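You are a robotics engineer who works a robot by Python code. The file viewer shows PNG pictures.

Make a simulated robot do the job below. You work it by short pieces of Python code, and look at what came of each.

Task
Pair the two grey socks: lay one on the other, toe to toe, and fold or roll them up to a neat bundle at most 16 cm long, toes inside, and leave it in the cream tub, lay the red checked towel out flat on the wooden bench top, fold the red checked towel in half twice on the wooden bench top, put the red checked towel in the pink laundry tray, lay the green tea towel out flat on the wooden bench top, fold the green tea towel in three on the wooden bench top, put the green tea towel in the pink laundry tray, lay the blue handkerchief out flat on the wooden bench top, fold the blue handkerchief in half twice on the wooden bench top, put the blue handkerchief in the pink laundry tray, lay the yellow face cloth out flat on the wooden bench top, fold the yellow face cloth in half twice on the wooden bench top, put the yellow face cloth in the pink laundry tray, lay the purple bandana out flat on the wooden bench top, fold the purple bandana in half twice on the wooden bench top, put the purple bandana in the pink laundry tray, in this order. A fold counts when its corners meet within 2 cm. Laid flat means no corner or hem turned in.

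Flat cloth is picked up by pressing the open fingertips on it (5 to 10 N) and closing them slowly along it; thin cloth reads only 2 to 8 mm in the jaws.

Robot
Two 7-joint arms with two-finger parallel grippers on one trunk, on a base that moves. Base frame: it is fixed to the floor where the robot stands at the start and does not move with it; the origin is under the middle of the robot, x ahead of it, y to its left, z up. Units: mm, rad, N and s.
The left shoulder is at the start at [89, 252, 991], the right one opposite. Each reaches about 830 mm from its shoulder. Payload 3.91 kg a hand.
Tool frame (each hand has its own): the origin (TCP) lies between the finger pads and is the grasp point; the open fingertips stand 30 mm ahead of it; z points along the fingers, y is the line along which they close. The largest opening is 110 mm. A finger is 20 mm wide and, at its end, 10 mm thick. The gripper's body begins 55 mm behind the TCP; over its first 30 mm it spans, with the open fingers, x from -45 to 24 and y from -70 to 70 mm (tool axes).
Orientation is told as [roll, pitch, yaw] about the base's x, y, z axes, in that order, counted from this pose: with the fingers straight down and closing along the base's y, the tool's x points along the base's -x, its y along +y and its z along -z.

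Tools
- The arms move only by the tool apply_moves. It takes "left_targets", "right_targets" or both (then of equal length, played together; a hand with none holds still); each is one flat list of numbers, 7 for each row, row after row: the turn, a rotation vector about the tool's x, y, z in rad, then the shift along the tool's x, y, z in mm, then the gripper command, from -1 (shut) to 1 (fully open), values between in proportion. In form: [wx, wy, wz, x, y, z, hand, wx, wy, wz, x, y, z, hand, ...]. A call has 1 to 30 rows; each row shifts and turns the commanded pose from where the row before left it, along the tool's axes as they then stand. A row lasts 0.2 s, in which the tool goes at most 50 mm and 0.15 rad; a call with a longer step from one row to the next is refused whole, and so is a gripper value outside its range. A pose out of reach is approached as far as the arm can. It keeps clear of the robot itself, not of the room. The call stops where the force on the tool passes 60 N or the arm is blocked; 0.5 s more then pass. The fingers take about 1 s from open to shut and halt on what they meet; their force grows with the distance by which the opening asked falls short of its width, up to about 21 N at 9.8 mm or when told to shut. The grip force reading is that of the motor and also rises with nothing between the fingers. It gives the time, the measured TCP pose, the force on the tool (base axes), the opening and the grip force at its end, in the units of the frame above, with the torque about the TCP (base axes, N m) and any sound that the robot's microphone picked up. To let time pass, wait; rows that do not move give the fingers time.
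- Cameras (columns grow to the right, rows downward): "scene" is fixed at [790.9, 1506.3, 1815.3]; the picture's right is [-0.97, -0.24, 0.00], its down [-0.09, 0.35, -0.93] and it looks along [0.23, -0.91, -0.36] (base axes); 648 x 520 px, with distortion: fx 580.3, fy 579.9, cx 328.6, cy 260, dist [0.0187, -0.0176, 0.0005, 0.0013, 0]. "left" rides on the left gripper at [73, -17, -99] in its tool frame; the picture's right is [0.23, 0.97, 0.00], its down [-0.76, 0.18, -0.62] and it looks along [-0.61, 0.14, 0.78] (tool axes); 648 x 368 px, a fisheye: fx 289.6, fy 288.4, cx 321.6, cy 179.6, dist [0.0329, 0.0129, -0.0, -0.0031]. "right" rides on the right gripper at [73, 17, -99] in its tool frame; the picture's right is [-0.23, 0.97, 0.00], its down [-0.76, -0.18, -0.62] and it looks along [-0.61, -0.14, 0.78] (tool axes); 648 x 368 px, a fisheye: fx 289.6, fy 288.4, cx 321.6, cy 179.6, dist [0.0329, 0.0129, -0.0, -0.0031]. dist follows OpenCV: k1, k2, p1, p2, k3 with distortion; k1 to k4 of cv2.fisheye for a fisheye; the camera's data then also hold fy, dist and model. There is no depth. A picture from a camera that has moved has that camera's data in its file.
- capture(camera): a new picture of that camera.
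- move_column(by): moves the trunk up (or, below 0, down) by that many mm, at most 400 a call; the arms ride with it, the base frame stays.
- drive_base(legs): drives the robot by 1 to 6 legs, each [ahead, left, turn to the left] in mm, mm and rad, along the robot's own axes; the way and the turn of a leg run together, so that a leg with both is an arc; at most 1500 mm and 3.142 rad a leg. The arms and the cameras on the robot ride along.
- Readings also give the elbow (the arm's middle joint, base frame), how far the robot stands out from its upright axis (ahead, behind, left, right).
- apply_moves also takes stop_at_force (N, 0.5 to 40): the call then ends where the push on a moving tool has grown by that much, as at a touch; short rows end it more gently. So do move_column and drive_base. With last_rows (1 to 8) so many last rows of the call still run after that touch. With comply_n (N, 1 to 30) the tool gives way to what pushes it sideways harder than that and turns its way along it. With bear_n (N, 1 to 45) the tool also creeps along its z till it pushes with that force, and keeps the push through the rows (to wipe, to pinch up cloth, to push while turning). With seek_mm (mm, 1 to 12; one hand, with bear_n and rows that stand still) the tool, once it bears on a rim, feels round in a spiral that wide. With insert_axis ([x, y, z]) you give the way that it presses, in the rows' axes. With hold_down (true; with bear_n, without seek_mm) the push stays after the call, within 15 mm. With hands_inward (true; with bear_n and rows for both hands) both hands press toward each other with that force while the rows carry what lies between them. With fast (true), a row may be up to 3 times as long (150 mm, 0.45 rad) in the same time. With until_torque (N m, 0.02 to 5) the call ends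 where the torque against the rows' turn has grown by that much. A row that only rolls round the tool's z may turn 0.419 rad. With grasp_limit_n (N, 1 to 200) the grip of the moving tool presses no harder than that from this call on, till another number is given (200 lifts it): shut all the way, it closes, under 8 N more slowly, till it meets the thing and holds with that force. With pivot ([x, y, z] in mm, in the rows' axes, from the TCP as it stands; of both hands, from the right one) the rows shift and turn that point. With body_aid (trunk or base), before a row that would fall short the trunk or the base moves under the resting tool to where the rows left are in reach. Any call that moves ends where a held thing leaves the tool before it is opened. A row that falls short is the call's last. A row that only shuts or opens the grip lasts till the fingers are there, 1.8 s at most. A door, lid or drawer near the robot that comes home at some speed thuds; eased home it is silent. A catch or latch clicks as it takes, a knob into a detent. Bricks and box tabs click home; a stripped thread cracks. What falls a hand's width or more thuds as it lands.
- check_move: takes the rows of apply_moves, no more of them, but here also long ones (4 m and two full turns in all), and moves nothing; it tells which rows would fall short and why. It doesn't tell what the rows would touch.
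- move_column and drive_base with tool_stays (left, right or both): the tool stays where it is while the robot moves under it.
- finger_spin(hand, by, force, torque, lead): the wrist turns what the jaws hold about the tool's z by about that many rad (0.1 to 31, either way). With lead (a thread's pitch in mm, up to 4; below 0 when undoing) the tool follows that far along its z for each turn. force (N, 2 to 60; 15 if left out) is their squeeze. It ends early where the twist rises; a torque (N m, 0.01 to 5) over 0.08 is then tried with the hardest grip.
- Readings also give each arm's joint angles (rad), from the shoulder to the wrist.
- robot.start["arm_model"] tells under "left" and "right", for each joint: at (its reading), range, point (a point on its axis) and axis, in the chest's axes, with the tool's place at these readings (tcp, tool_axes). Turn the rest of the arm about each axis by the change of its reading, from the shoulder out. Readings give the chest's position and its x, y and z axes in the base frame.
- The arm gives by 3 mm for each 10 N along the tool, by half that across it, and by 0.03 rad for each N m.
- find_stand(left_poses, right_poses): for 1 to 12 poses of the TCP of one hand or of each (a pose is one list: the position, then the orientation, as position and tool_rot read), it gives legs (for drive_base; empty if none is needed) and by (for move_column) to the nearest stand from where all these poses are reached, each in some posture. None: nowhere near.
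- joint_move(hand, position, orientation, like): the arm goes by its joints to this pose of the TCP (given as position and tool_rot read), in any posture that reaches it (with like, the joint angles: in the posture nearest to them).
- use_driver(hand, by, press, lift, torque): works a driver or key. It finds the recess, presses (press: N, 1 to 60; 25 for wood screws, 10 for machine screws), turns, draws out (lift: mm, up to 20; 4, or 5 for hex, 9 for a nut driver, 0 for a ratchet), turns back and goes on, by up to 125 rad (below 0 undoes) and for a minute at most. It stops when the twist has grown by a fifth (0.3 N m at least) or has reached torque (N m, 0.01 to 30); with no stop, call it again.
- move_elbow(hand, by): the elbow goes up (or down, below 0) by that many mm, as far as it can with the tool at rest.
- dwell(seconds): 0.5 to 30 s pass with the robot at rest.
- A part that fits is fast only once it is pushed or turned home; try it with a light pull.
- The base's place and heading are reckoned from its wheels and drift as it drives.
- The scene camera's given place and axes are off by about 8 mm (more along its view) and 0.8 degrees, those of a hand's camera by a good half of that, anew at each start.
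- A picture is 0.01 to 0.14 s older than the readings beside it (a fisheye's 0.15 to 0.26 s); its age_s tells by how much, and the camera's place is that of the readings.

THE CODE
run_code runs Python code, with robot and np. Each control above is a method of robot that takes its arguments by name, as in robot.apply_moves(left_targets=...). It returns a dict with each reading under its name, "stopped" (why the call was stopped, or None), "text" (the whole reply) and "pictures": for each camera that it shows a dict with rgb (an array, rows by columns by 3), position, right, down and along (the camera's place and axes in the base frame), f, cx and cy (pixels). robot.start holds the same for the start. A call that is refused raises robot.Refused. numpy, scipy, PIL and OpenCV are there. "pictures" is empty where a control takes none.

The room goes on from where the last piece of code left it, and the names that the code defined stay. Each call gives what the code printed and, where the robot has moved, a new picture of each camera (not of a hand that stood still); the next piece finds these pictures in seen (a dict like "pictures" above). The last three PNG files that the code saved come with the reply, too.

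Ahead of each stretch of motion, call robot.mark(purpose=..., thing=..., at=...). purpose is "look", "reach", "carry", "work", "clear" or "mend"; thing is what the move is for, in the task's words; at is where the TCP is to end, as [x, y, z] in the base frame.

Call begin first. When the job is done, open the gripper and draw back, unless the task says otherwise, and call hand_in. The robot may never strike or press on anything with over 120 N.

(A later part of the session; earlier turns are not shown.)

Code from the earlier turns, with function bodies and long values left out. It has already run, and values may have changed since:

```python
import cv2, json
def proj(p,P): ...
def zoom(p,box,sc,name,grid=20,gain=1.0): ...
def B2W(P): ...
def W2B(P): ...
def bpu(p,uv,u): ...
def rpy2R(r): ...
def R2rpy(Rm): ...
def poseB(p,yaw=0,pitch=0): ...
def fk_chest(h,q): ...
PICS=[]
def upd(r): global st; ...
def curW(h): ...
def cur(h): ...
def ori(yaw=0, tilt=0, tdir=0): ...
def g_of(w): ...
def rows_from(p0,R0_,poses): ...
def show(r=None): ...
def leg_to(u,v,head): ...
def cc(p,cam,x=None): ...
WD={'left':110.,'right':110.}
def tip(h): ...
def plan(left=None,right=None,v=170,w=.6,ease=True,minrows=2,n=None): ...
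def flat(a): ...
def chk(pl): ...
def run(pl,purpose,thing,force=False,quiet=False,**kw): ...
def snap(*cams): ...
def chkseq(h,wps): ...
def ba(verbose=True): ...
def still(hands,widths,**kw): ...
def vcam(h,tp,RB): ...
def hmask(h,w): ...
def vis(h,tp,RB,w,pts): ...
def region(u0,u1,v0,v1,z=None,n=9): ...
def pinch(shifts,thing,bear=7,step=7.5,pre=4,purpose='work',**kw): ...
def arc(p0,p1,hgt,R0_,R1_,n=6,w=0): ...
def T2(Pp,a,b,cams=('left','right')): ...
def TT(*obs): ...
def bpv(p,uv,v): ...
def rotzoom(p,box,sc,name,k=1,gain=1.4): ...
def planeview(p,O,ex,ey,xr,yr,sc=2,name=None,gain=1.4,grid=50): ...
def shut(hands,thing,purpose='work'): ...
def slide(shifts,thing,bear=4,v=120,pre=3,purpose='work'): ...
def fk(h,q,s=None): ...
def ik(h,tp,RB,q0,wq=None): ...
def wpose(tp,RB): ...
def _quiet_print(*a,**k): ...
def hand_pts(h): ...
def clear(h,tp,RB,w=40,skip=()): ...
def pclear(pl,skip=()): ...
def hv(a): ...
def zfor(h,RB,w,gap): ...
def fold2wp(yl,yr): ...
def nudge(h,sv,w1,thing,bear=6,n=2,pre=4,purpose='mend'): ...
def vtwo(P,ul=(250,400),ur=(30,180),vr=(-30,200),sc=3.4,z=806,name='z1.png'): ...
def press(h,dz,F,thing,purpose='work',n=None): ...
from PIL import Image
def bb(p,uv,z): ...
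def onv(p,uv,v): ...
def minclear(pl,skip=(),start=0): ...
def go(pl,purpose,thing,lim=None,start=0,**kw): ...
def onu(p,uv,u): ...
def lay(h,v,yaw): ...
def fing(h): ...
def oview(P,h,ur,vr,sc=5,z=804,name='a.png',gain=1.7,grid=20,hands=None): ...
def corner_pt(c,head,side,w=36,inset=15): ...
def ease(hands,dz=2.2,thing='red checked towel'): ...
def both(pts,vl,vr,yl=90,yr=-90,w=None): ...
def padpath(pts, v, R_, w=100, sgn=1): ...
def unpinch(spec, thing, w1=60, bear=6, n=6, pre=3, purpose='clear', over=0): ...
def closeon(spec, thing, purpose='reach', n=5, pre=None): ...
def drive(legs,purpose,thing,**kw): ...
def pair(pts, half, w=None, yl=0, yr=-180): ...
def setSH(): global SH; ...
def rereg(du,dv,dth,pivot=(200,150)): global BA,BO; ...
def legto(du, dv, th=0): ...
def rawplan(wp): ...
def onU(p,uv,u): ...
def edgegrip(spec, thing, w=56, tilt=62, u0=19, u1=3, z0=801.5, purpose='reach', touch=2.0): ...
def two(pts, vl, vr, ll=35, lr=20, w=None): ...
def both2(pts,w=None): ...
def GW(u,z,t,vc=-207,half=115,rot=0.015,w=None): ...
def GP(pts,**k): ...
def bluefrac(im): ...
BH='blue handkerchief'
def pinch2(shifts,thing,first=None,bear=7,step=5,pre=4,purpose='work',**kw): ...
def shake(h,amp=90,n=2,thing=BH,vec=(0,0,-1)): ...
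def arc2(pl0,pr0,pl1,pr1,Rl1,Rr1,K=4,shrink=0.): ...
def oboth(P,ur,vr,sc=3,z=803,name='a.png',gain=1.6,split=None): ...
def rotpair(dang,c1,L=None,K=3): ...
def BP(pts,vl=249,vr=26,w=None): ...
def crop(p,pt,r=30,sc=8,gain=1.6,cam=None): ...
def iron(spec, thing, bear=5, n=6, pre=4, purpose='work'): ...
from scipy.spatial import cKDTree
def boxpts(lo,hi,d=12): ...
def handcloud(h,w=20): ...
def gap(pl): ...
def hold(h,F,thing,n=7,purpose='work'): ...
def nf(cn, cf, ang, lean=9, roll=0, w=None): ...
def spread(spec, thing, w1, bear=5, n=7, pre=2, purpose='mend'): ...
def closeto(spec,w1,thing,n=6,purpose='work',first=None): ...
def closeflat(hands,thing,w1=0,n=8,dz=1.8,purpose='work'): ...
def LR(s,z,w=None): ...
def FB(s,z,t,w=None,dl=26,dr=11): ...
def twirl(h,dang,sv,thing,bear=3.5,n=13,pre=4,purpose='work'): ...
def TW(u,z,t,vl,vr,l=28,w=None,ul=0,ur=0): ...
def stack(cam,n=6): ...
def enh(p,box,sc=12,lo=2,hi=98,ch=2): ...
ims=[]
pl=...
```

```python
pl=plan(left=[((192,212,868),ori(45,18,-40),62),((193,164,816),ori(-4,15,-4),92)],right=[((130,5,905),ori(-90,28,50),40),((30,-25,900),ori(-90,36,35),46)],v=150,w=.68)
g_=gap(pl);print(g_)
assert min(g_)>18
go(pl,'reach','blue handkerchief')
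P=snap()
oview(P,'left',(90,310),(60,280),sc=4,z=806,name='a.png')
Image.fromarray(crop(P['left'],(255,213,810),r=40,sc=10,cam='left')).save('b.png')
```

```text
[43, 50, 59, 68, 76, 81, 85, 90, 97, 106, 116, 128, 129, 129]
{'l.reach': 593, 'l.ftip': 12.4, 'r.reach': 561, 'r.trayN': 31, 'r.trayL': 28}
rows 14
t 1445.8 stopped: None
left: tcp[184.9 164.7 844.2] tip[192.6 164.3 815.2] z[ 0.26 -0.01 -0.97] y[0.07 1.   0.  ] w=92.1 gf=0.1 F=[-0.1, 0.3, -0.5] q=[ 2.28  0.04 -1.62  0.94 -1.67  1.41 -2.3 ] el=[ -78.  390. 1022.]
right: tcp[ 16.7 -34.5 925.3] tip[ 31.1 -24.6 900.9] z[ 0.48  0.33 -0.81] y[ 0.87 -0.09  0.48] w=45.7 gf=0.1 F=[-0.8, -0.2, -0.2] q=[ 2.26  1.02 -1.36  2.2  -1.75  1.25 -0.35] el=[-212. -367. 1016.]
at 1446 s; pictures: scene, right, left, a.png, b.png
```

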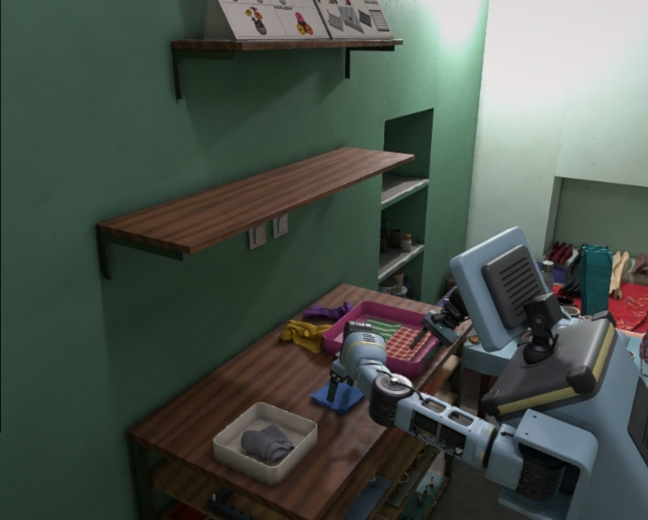

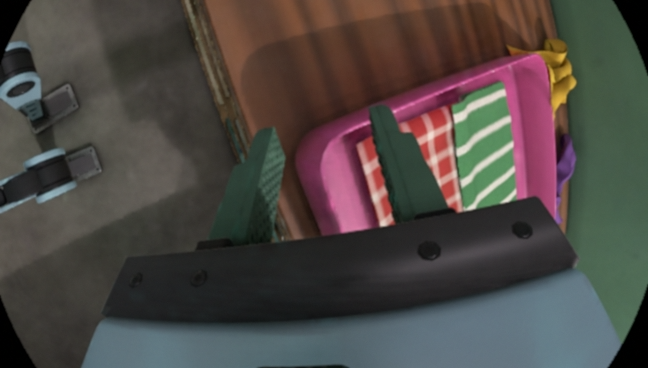

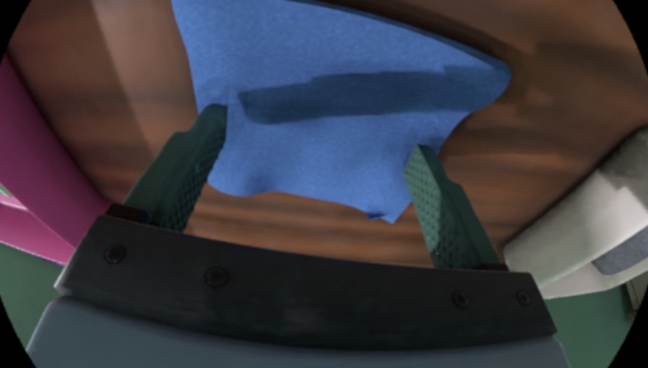

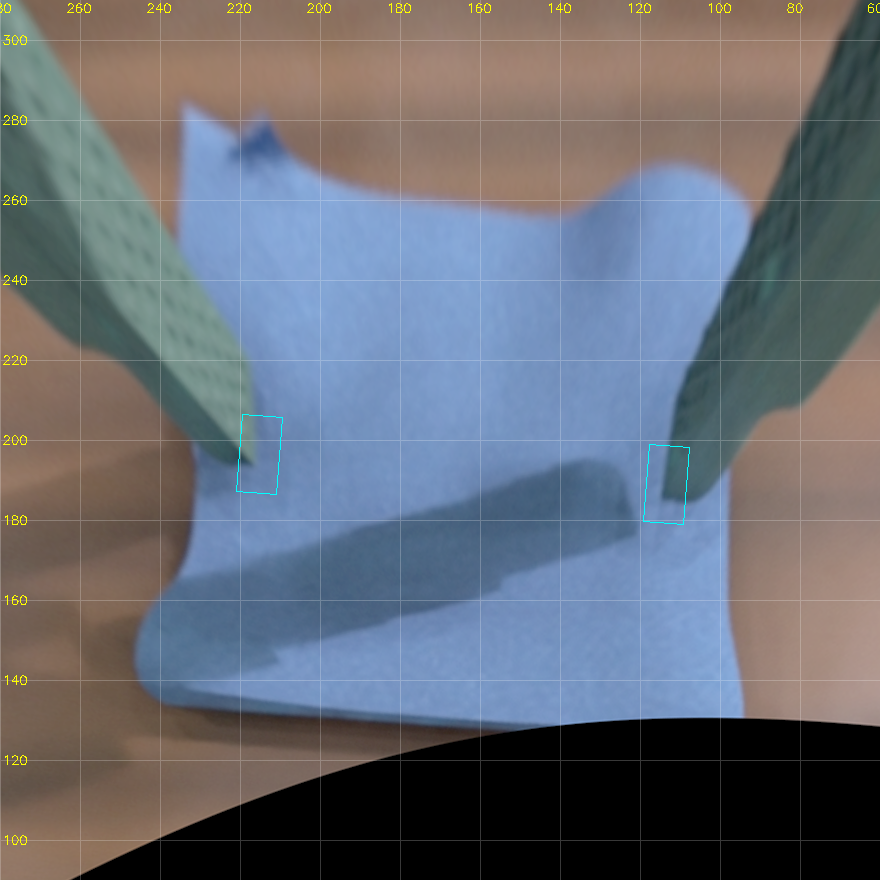

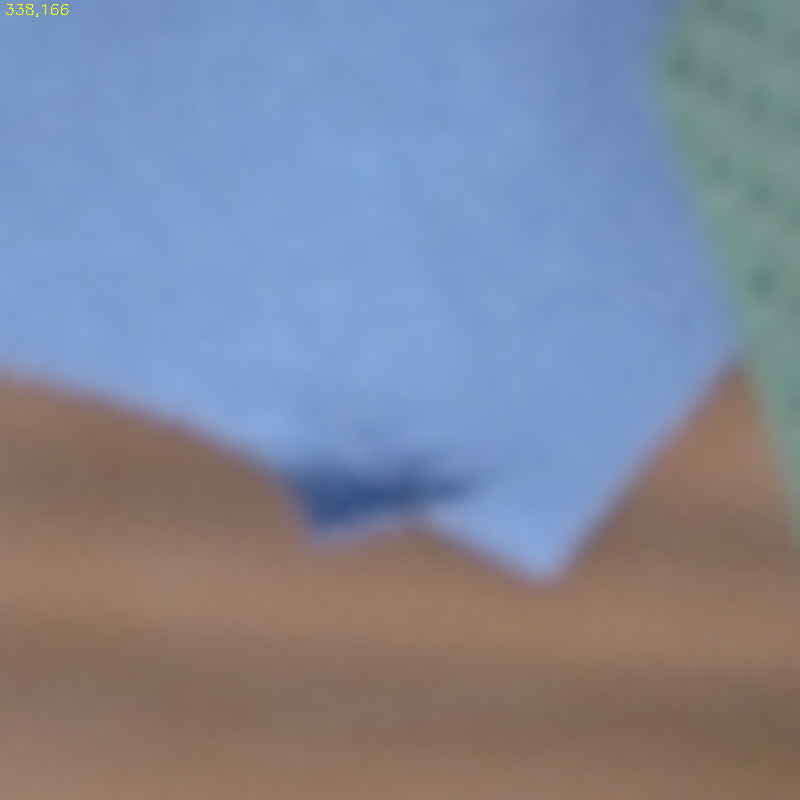

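```python
P0=PICS[-2][0]
def pix(p,cam,pt): return proj(cc(p,cam),B2W(np.array([pt],float)))[0]
print(TT((P0['left'],'left',pix(P0['left'],'left',(258,202,806))),(P['left'],'left',(338+315/10-.5,166+548/10-.5))))
print(TT((P0['left'],'left',pix(P0['left'],'left',(267.5,224.5,806))),(P['left'],'left',(338+550/10-.5,166+588/10-.5))))
ps_=stack('scene')
zoom(ps_,(300,375,375,425),14,'a.png',gain=1.5,grid=10)
```

```text
(array([251., 203., 825.]), [1.0, 1.0])
(array([261., 224., 820.]), [0.8, 0.8])
at 1446 s; pictures: a.png
```

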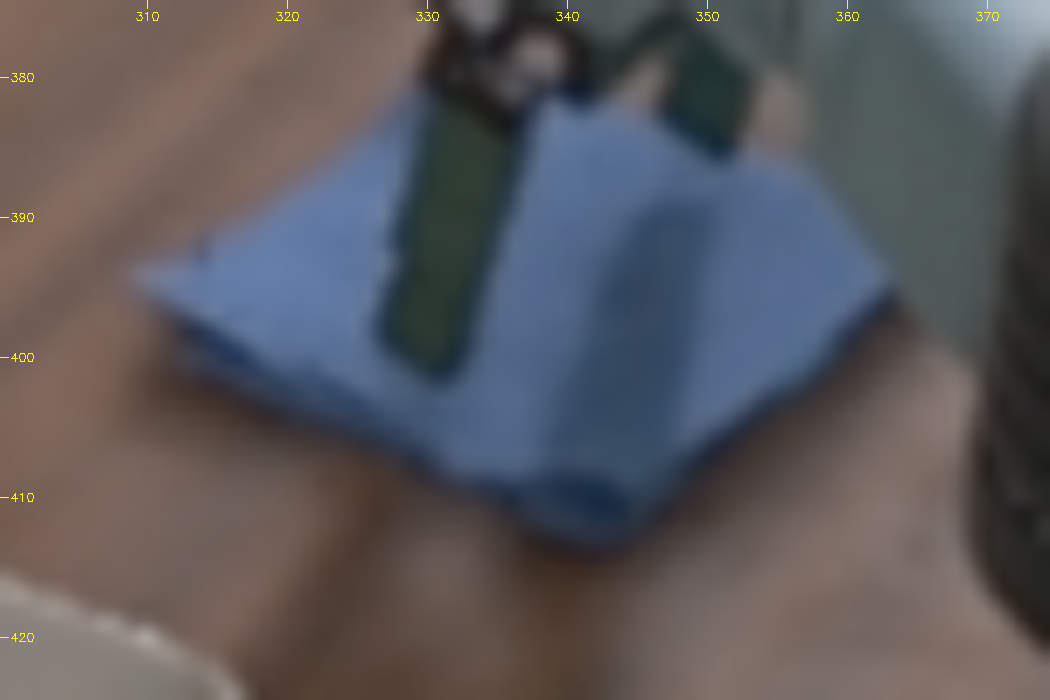

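```python
ims=[]
T={s['time_s']:o for o,s in PICS[-12:]}
print(list(T))
for t_,pt in((1426.1,(245,228,808)),(1428.8,(245,228,808)),(1438.8,(245,228,808))):
    ims.append(np.hstack([crop(T[t_]['left'],pt,r=30,sc=8,cam='left'),crop(T[t_]['scene'],pt,r=15,sc=16,cam='scene')]))
Image.fromarray(np.vstack(ims)).save('a.png')
zoom(T[1415.1]['left'],(340,40,430,120),10,'b.png',gain=1.5)
oview(T[1415.1],'left',(20,200),(200,340),sc=6,z=803,name='c.png')
```

```text
[1399.7, 1402.2, 1409.4, 1412.2, 1415.1, 1423.1, 1426.1, 1428.8, 1438.8, 1442.0, 1445.8]
at 1446 s; pictures: a.png, b.png, c.png
```

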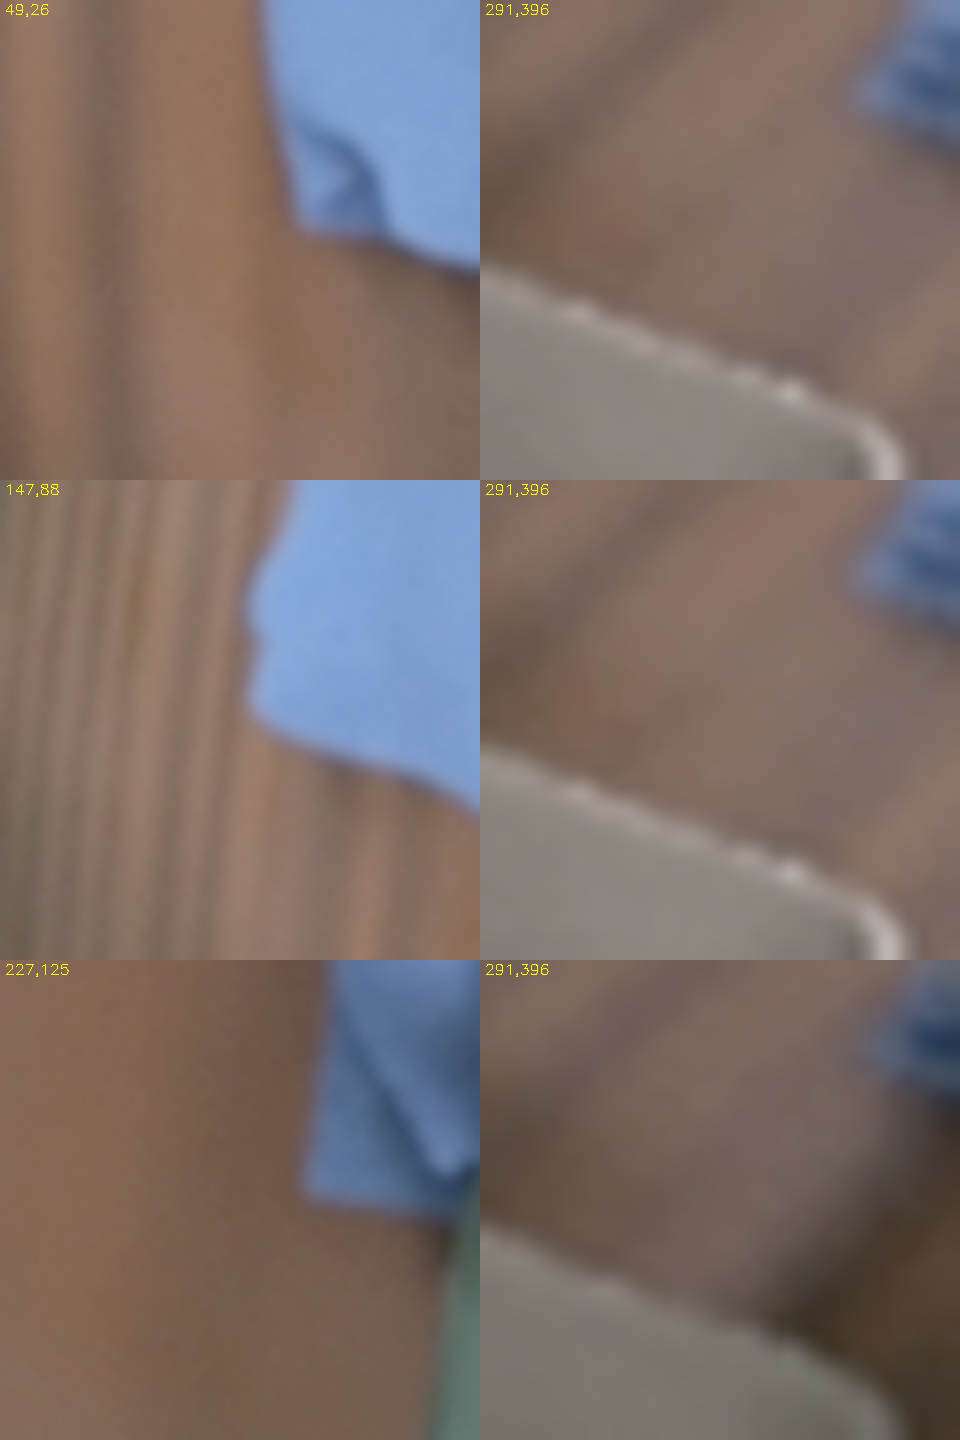

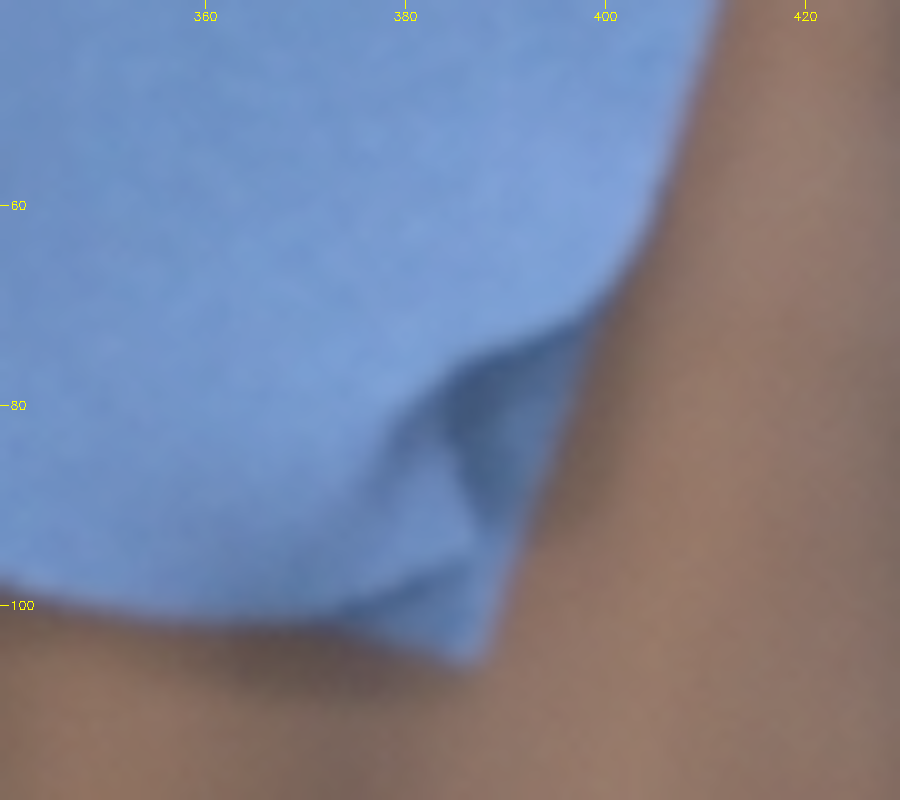

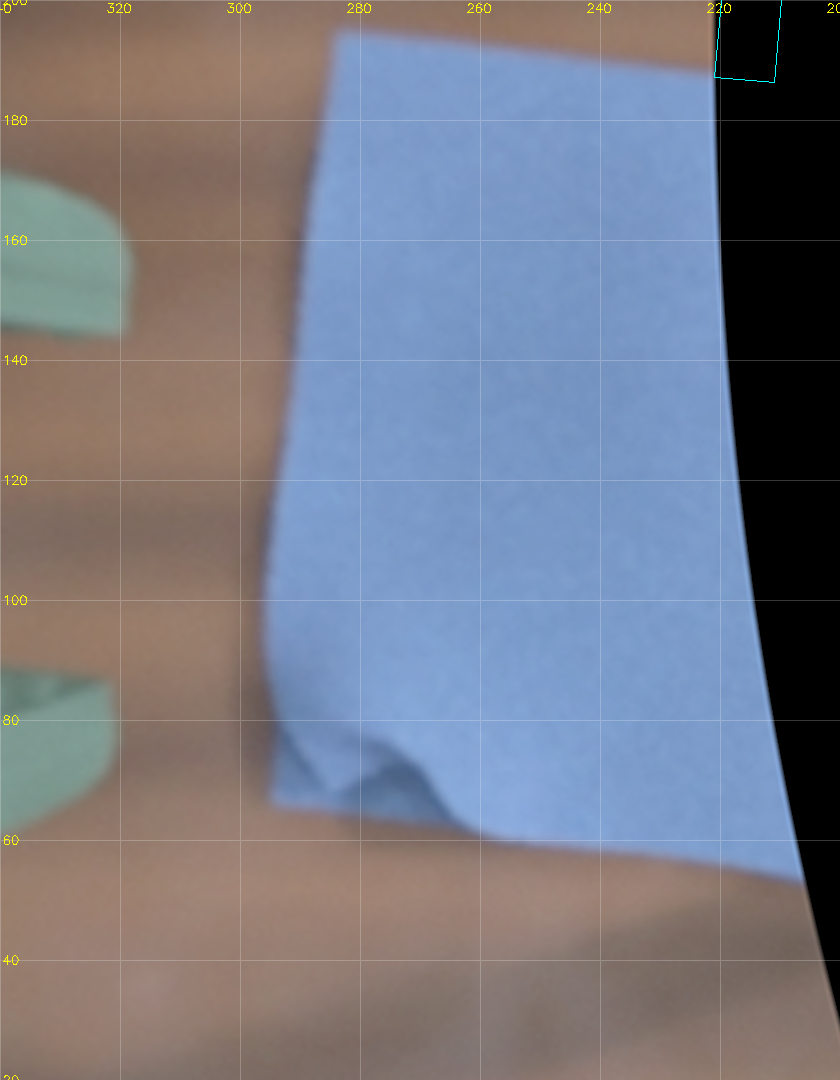

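```python
pl=plan(left=[((212,170,822),ori(-30,13,-30),58),((223,176,809),ori(-49,11,-49),40)],v=100,w=.65)
go(pl,'work',BH,quiet=True)
iron({'left':(41,92)},BH,bear=2.5,n=8,pre=4)
P=snap()
oview(P,'left',(100,310),(70,280),sc=4,z=806,name='a.png')
ps_=stack('scene')
zoom(ps_,(300,375,375,425),14,'b.png',gain=1.5,grid=10)
```

```text
{'l.reach': 635, 'l.ftip': 6.1}
Traceback (most recent call last):
  File "code573", line 2, in <module>
    go(pl,'work',BH,quiet=True)
    ~~^^^^^^^^^^^^^^^^^^^^^^^^^
  File "code257", line 14, in go
    if bad: raise RuntimeError(f'too close {bad}')
            ^^^^^^^^^^^^^^^^^^^^^^^^^^^^^^^^^^^^^^
RuntimeError: too close [(('left', 'reach'), 635)]
at 1446 s; pictures: none, as the robot has not moved
```

```python
pl=plan(left=[((212,170,822),ori(-30,15,-30),58),((223,176,809.5),ori(-49,16,-49),40)],v=100,w=.65)
go(pl,'work',BH,quiet=True)
iron({'left':(41,92)},BH,bear=2.5,n=8,pre=4)
P=snap()
oview(P,'left',(100,310),(70,280),sc=4,z=806,name='a.png')
ps_=stack('scene')
zoom(ps_,(300,375,375,425),14,'b.png',gain=1.5,grid=10)
```

```text
{'l.reach': 619, 'l.ftip': 5.7}
CHECK: left hand would fall short: row 6, 7 (row 6: joint 7 at its end (1 is at the shoulder); short by 6.0 mm and 0.105 rad; another posture of the arm reaches the last pose; with body_aid the robot looks for a place from which the rows are in reach)
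Traceback (most recent call last):
  File "code574", line 2, in <module>
    go(pl,'work',BH,quiet=True)
    ~~^^^^^^^^^^^^^^^^^^^^^^^^^
  File "code257", line 15, in go
    return run(pl,purpose,thing,**kw)
  File "code15", line 45, in run
    if not force: raise RuntimeError('not in reach')
                  ^^^^^^^^^^^^^^^^^^^^^^^^^^^^^^^^^^
RuntimeError: not in reach
at 1446 s; pictures: scene
```

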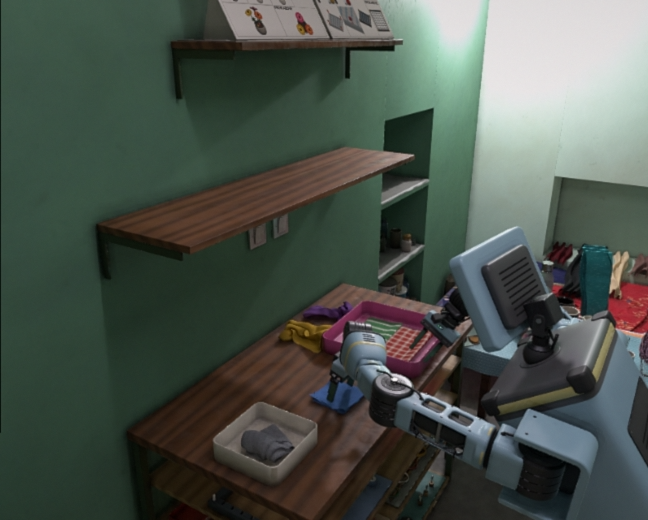

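```python
pl=plan(left=[((213,162,821),ori(-22,15,-22),60),((228,161.5,809.5),ori(-35,16,-35),40)],v=100,w=.65)
go(pl,'work',BH,quiet=True)
iron({'left':(55,96)},BH,bear=2.5,n=8,pre=4)
P=snap()
oview(P,'left',(100,310),(70,280),sc=4,z=806,name='a.png')
ps_=stack('scene')
zoom(ps_,(300,375,375,425),14,'b.png',gain=1.5,grid=10)
```

```text
{'l.reach': 622, 'l.ftip': 5.7}
CHECK: left hand would fall short: row 6 (row 6: joint 7 at its end (1 is at the shoulder); short by 4.0 mm and 0.035 rad; another posture of the arm reaches the last pose; with body_aid the robot looks for a place from which the rows are in reach)
Traceback (most recent call last):
  File "code575", line 2, in <module>
    go(pl,'work',BH,quiet=True)
    ~~^^^^^^^^^^^^^^^^^^^^^^^^^
  File "code257", line 15, in go
    return run(pl,purpose,thing,**kw)
  File "code15", line 45, in run
    if not force: raise RuntimeError('not in reach')
                  ^^^^^^^^^^^^^^^^^^^^^^^^^^^^^^^^^^
RuntimeError: not in reach
at 1446 s; pictures: scene
```

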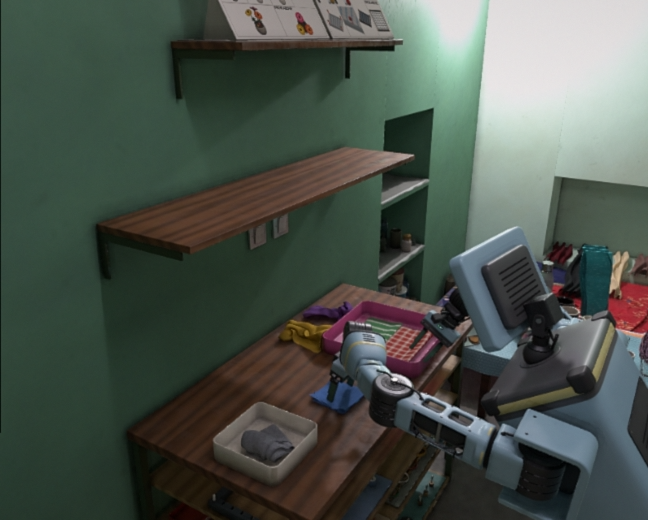

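```python
pl=plan(left=[((216,160,820),ori(-17,16,-17),60),((234,157.5,809.5),ori(-27,17,-27),40)],v=100,w=.65)
go(pl,'work',BH,quiet=True)
iron({'left':(63,96)},BH,bear=2.5,n=8,pre=4)
P=snap()
oview(P,'left',(100,310),(70,280),sc=4,z=806,name='a.png')
ps_=stack('scene')
zoom(ps_,(300,375,375,425),14,'b.png',gain=1.5,grid=10)
```

```text
{'l.reach': 624, 'l.ftip': 5.6}
t 1450.0 stopped: None
left: tcp[239.4 185.5 834.8] tip[247.2 181.7 806.1] z[ 0.26 -0.13 -0.96] y[0.45 0.89 0.  ] w=96.0 gf=0.0 F=[-0.3, -0.5, 2.1] q=[ 2.22 -0.06 -1.56  0.53 -1.61  1.31 -3.01] el=[ -82.  356. 1010.]
right: tcp[ 16.5 -34.3 925.5] tip[ 30.9 -24.4 901.1] z[ 0.48  0.33 -0.81] y[ 0.87 -0.09  0.48] w=45.7 gf=0.1 F=[1.0, 0.7, 0.3] q=[ 2.26  1.02 -1.36  2.2  -1.75  1.25 -0.35] el=[-212. -367. 1016.]
at 1450 s; pictures: scene, left, a.png, b.png
```

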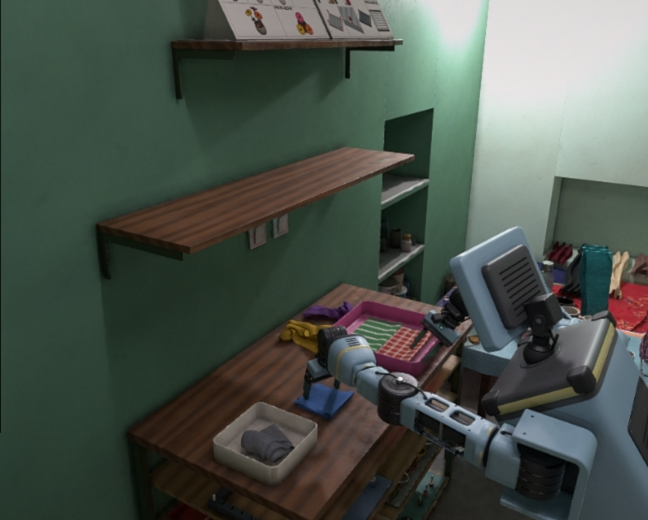

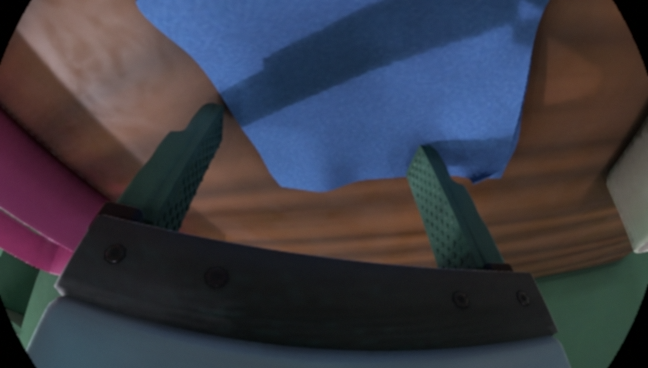

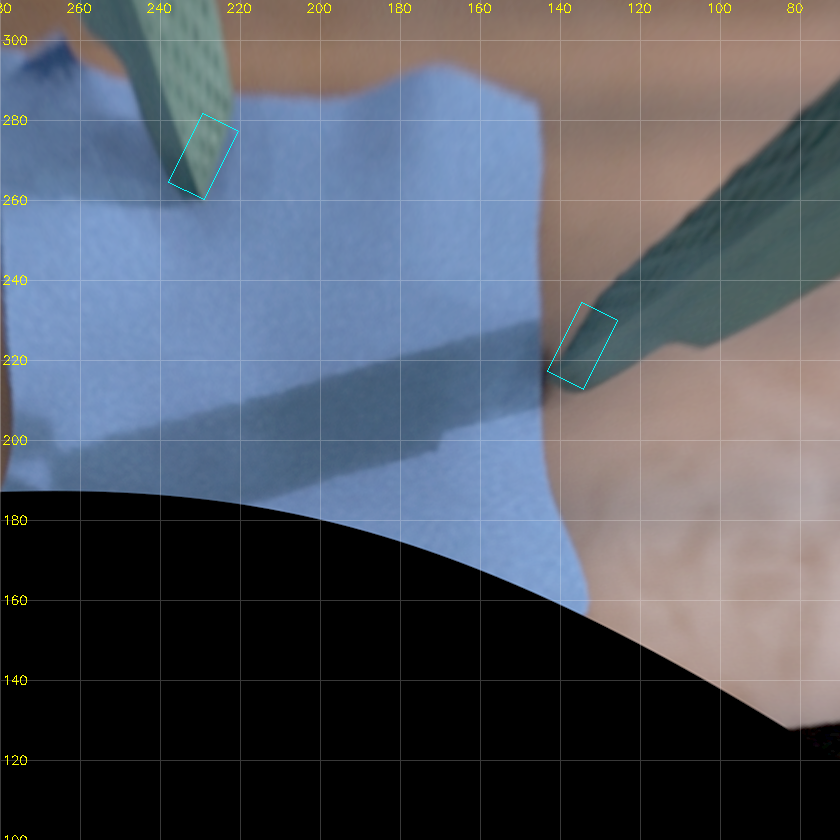

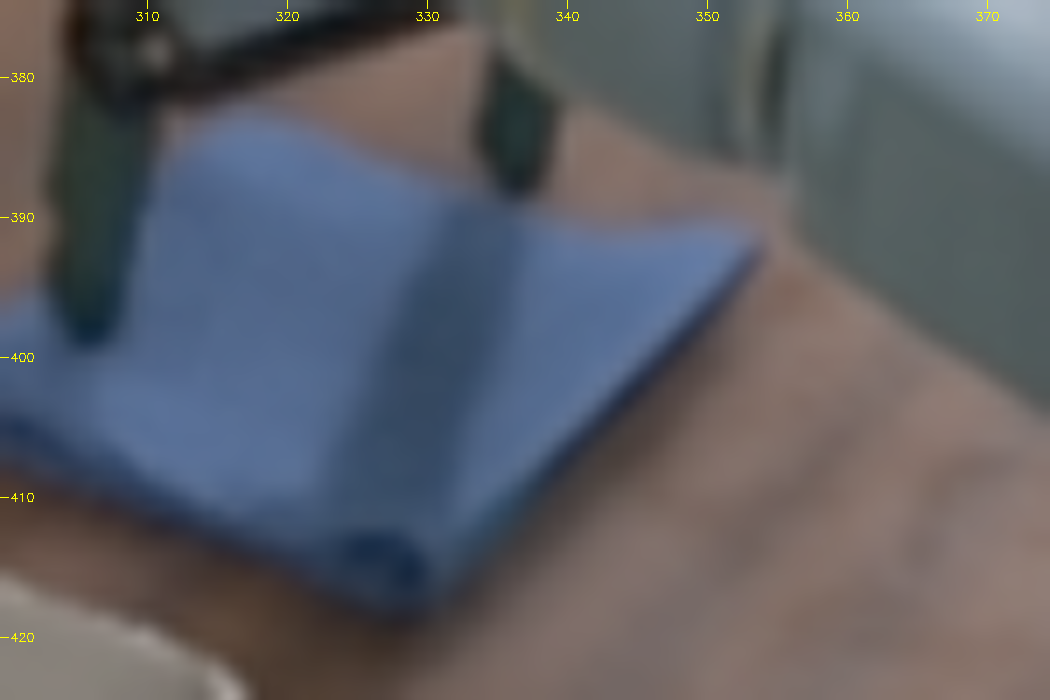

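```python
pl=plan(left=[((238,190,822),ori(-18,17,-18),92),((224,210,811),ori(-2,17,-2),88)],v=100,w=.65)
go(pl,'mend',BH,quiet=True)
def twirl2(h,yaw0,yaw1,t0,t1,p1,thing,bear=3.5,n=22,pre=4,purpose='work',tf=.55):
    p0,R0_=cur(h);tp=tip(h);e=np.minimum(1,np.minimum(np.arange(n)+.7,n-np.arange(n)-.3)/2);s=np.cumsum(e)/e.sum();g=g_of(WD[h])
    poses=[(p0,R0_,g)]*pre
    for x in s:
        y=yaw0+(yaw1-yaw0)*x;k=min(1,x/tf);t=t0+(t1-t0)*k;R_=ori(y,t,y);xx=min(1,x/.8)
        q=np.array([tp[0]+(p1[0]-tp[0])*xx,tp[1]+(p1[1]-tp[1])*xx,tp[2]+10*(np.sin(np.radians(t))-np.sin(np.radians(t0)))])
        poses.append((q-30*R_[:,2],R_,g))
    rows=rows_from(p0,R0_,poses);print(np.linalg.norm(np.array(rows).reshape(-1,7)[:,:3],axis=1).max())
    c=robot.check_move(**{h+'_targets':flat(rows)})['text'];print(c)
    assert 'every row' in c
    robot.mark(purpose=purpose,thing=thing,at=flat(B2W(poses[-1][0])))
    upd(robot.apply_moves(**{h+'_targets':flat(rows)},bear_n=bear));show()
twirl2('left',-2,179,17,0,(112,190),BH,n=25,pre=4,tf=.4)
P=snap()
oview(P,'left',(0,220),(80,300),sc=4,z=806,name='a.png')
```

```text
{'l.reach': 626, 'l.ftip': 7.1}
0.13866813865588443
every row is in reach
t 1457.7 stopped: None
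left: tcp[114.5 189.6 832.2] tip[114.3 189.5 802.2] z[-0.01 -0.   -1.  ] y[-0.03 -1.    0.  ] w=87.7 gf=0.1 F=[-0.2, 0.1, 4.4] q=[ 2.23  0.16 -1.54  1.15 -1.55  1.62  0.96] el=[ -79.  434. 1010.]
right: tcp[ 16.4 -34.5 925.6] tip[ 30.8 -24.5 901.2] z[ 0.48  0.33 -0.81] y[ 0.87 -0.09  0.48] w=45.7 gf=0.1 F=[-0.3, -0.2, -0.2] q=[ 2.26  1.02 -1.36  2.2  -1.75  1.25 -0.35] el=[-212. -367. 1016.]
at 1458 s; pictures: scene, left, a.png
```

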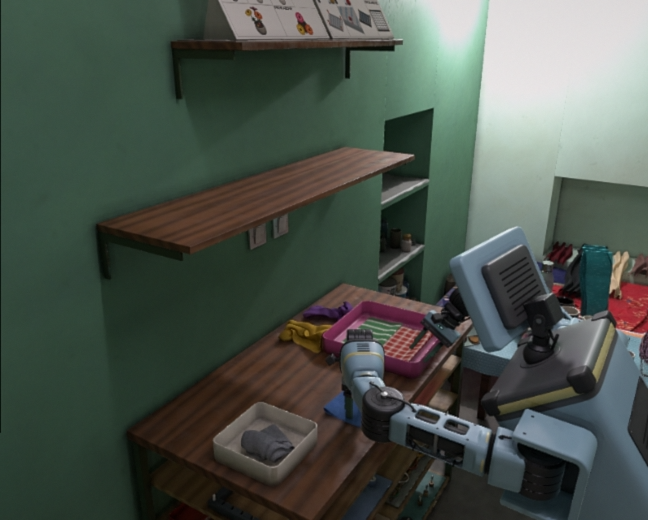

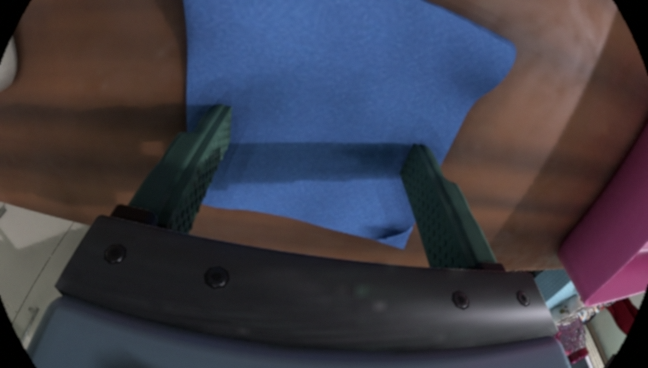

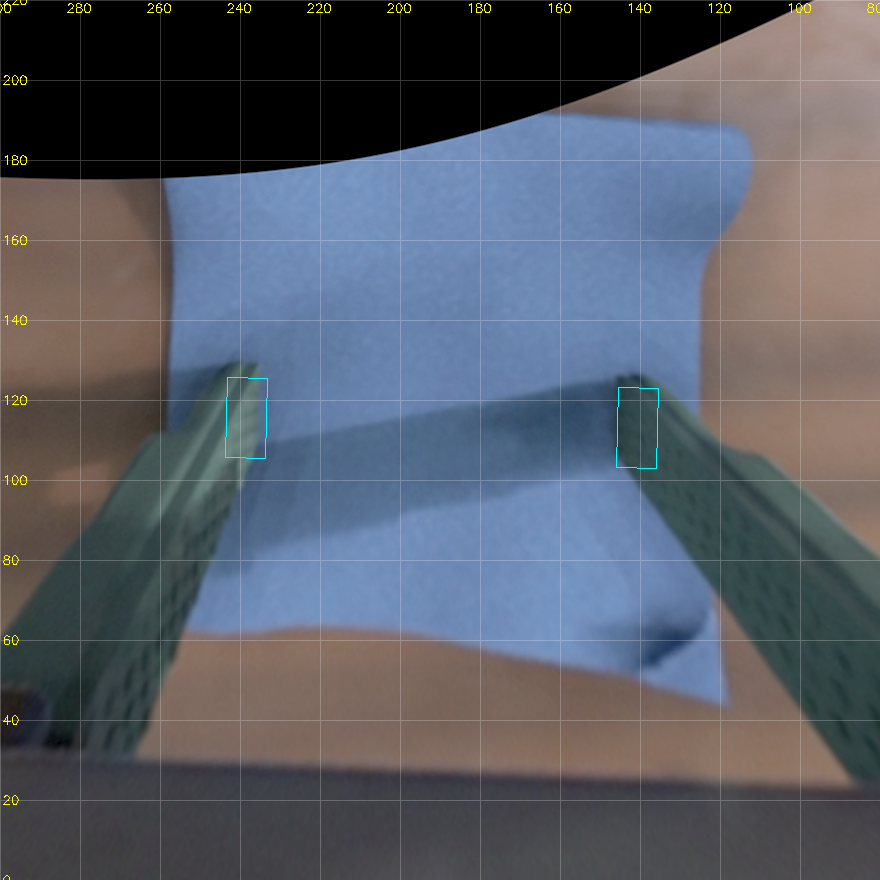

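```python
pl=plan(right=[((42,60,872),ori(-72,42,35),24),((58,122,842),ori(-55,45,35),4)],v=150,w=.6)
g_=gap(pl);print(g_);assert min(g_)>15
go(pl,'mend',BH)
P=snap()
oview(P,'right',(0,200),(80,280),sc=4,z=806,name='a.png')
Image.fromarray(crop(P['right'],(62,132,810),r=50,sc=8,cam='right')).save('b.png')
```

```text
[131, 109, 81, 55, 30, 20, 21, 20]
{'r.reach': 360, 'r.bench': 54, 'r.ftip': 32.5, 'r.trayN': 37, 'r.trayL': 34}
rows 8
t 1460.1 stopped: None
left: tcp[114.6 189.6 832.2] tip[114.4 189.5 802.2] z[-0.01 -0.   -1.  ] y[-0.03 -1.    0.  ] w=87.7 gf=0.0 F=[-2.0, -0.6, 2.9] q=[ 2.23  0.16 -1.54  1.15 -1.55  1.62  0.96] el=[ -82.  431. 1008.]
right: tcp[ 41.8 110.9 863.4] tip[ 59.1 123.1 842.2] z[ 0.58  0.41 -0.71] y[0.58 0.4  0.71] w=5.3 gf=0.1 F=[0.4, -0.3, -0.4] q=[ 2.16  0.63 -1.53  2.12 -2.23  1.13 -0.55] el=[-121. -272.  990.]
at 1460 s; pictures: scene, right, a.png, b.png
```

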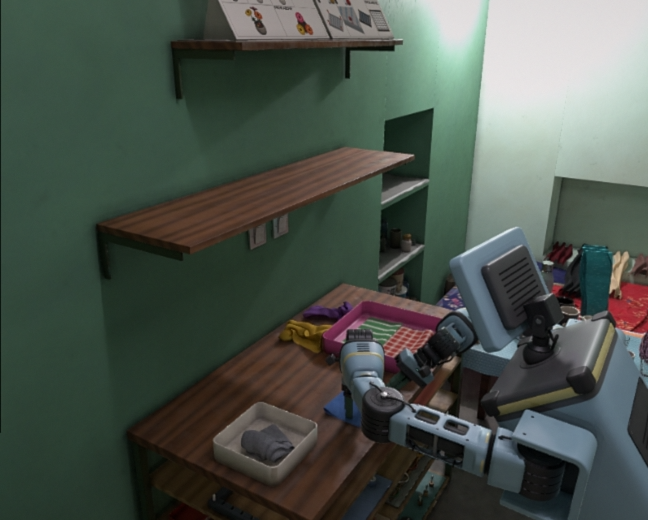

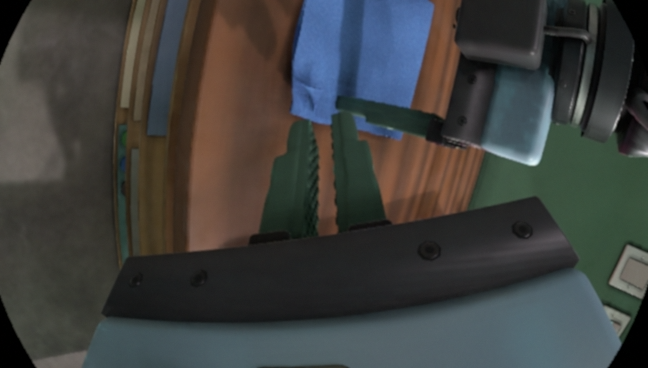

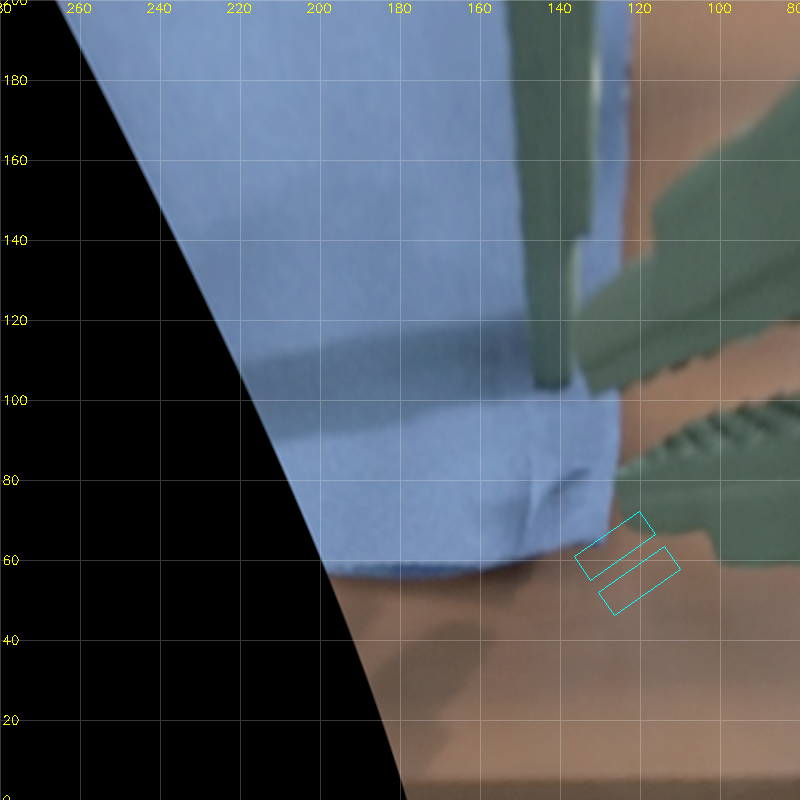

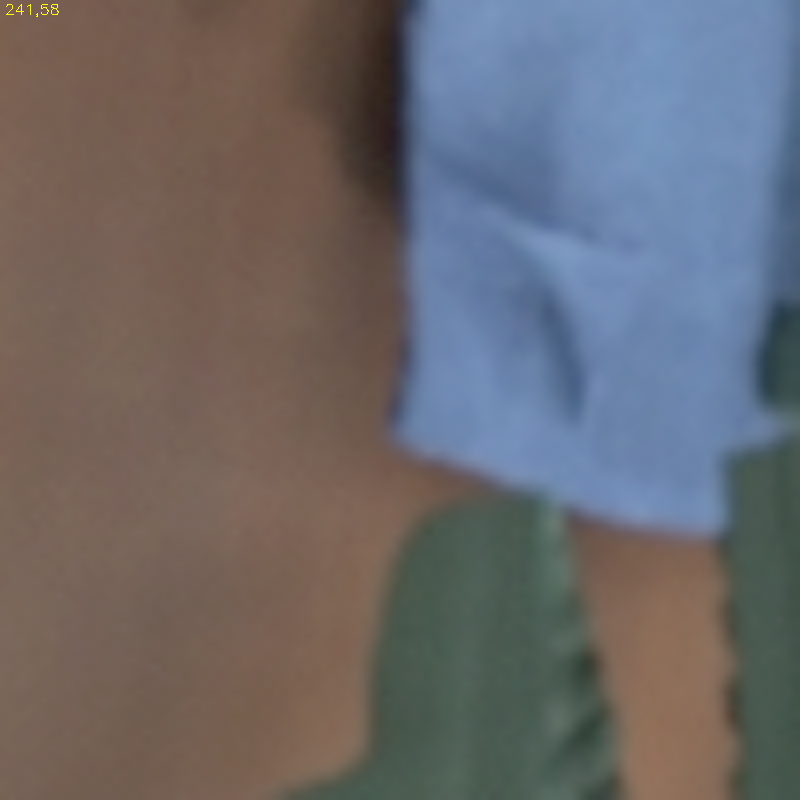

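```python
pl_=stack('left',4);pr_=stack('right',4)
zoom(pl_,(360,205,425,260),14,'a.png',gain=1.8,grid=5)
Image.fromarray(enh(pr_,(280,65,335,130),sc=14,lo=20)).save('b.png')
print(W2B(pl_['position']),W2B(pr_['position']))
```

```text
[189.64923631 206.69201918 932.6       ] [-47.63599206 137.81843645 945.6       ]
at 1460 s; pictures: a.png, b.png
```

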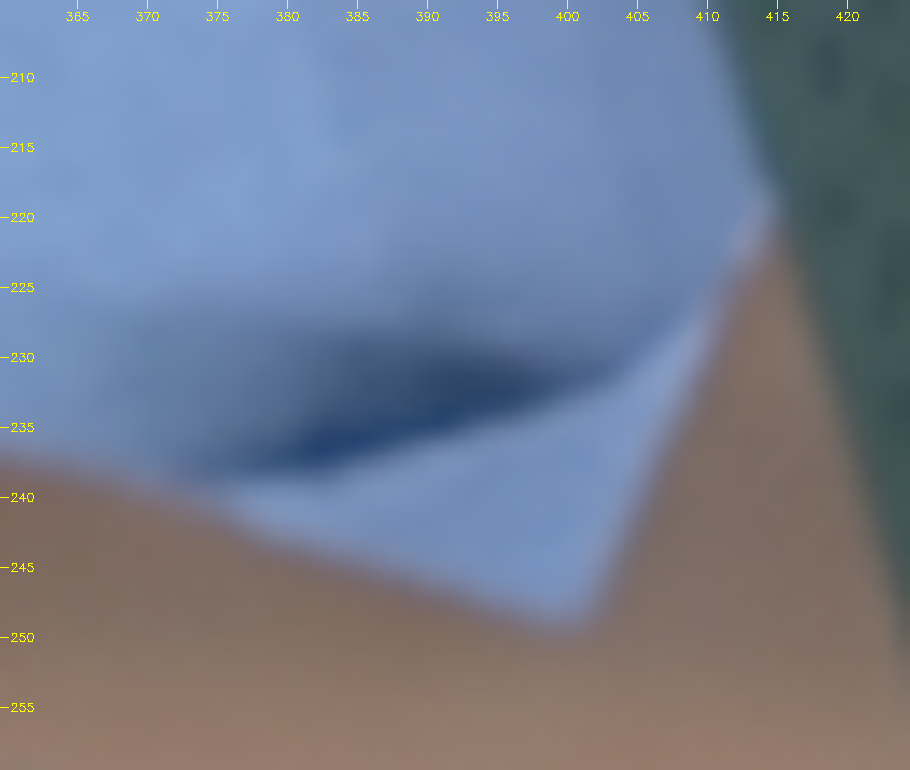

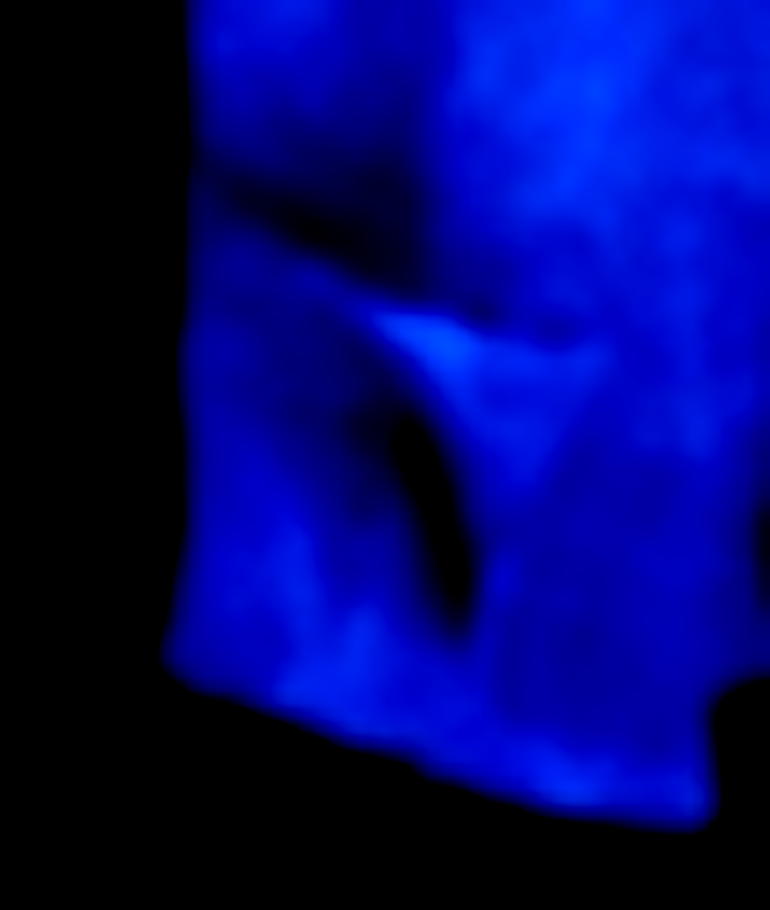

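```python
print('A',TT((pl_,'left',(382.5,238.5)),(pr_,'right',(280+610/14-.5,65+345/14-.5))))
print('B',TT((pl_,'left',(401,250)),(pr_,'right',(280+165/14-.5,65+665/14-.5))))
print('hemR',TT((pl_,'left',(404,231.5)),(pr_,'right',(280+480/14-.5,65+600/14-.5))))
print('hemN',TT((pl_,'left',(372,239)),(pr_,'right',(280+200/14-.5,65+170/14-.5))))
```

```text
A (array([ 72., 147., 823.]), [0.1, 0.1])
B (array([ 57., 129., 817.]), [1.1, 1.1])
hemR (array([ 74., 134., 817.]), [1.2, 1.2])
hemN (array([ 58., 149., 812.]), [1.6, 1.6])
at 1460 s; pictures: none, as the robot has not moved
```

```python
Rb=ori(-104,53,-14)
def contact2tip(c,R_,w,tilt,hd): return np.array(c,float)+(w/2+10)*(np.cos(np.radians(tilt))*hv(hd)+np.array([0,0,np.sin(np.radians(tilt))]))
t0_=contact2tip((76,171,806),Rb,2,53,-14)
pl=plan(right=[((66,150,846),ori(-85,51,5),2),(t0_+[0,0,18],Rb,2),(t0_,Rb,2)],v=110,w=.6)
g_=gap(pl);print(g_,minclear(pl),chk(pl))
```

```text
[18, 16, 16, 17, 17, 16, 15, 8, 9, 8] {('right', 'reach'): 446, ('right', 'bench'): 29, ('right', 'ftip'): 5.0} every row is in reach
at 1460 s; pictures: scene
```

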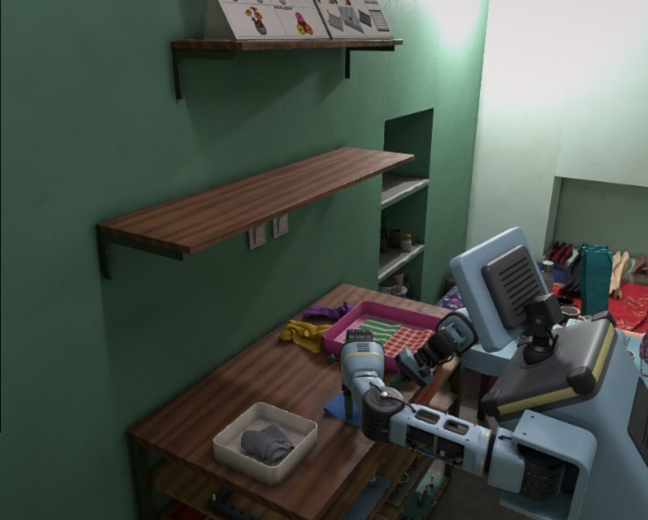

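```python
def near(hL,hR):
    X={}
    for h,(p,R_,w) in(('left',hL),('right',hR)): X[h]=p-30*R_[:,2]+handcloud(h,w)@R_.T
    d,i=cKDTree(X['left']).query(X['right']);j=d.argmin();return round(d[j],1),X['left'][i[j]].round(),X['right'][j].round()
L_=(tip('left'),cur('left')[1],88)
for tl in(53,58):
  Rb=ori(-104,tl,-14)
  for c in((74,170,804),(68,152,804),(62,135,804)):
    print(tl,c,near(L_,(contact2tip(c,Rb,2,tl,-14),Rb,2)))
```

```text
53 (74, 170, 804) (np.float64(9.4), array([ 70., 197., 917.]), array([ 61., 198., 920.]))
53 (68, 152, 804) (np.float64(14.8), array([ 70., 179., 917.]), array([ 55., 180., 920.]))
53 (62, 135, 804) (np.float64(20.5), array([ 69., 159., 918.]), array([ 49., 163., 920.]))
58 (74, 170, 804) (np.float64(13.6), array([104., 178., 827.]), array([ 91., 176., 828.]))
58 (68, 152, 804) (np.float64(19.3), array([104., 154., 827.]), array([ 85., 158., 828.]))
58 (62, 135, 804) (np.float64(24.5), array([103., 142., 827.]), array([ 79., 141., 828.]))
at 1460 s; pictures: none, as the robot has not moved
```

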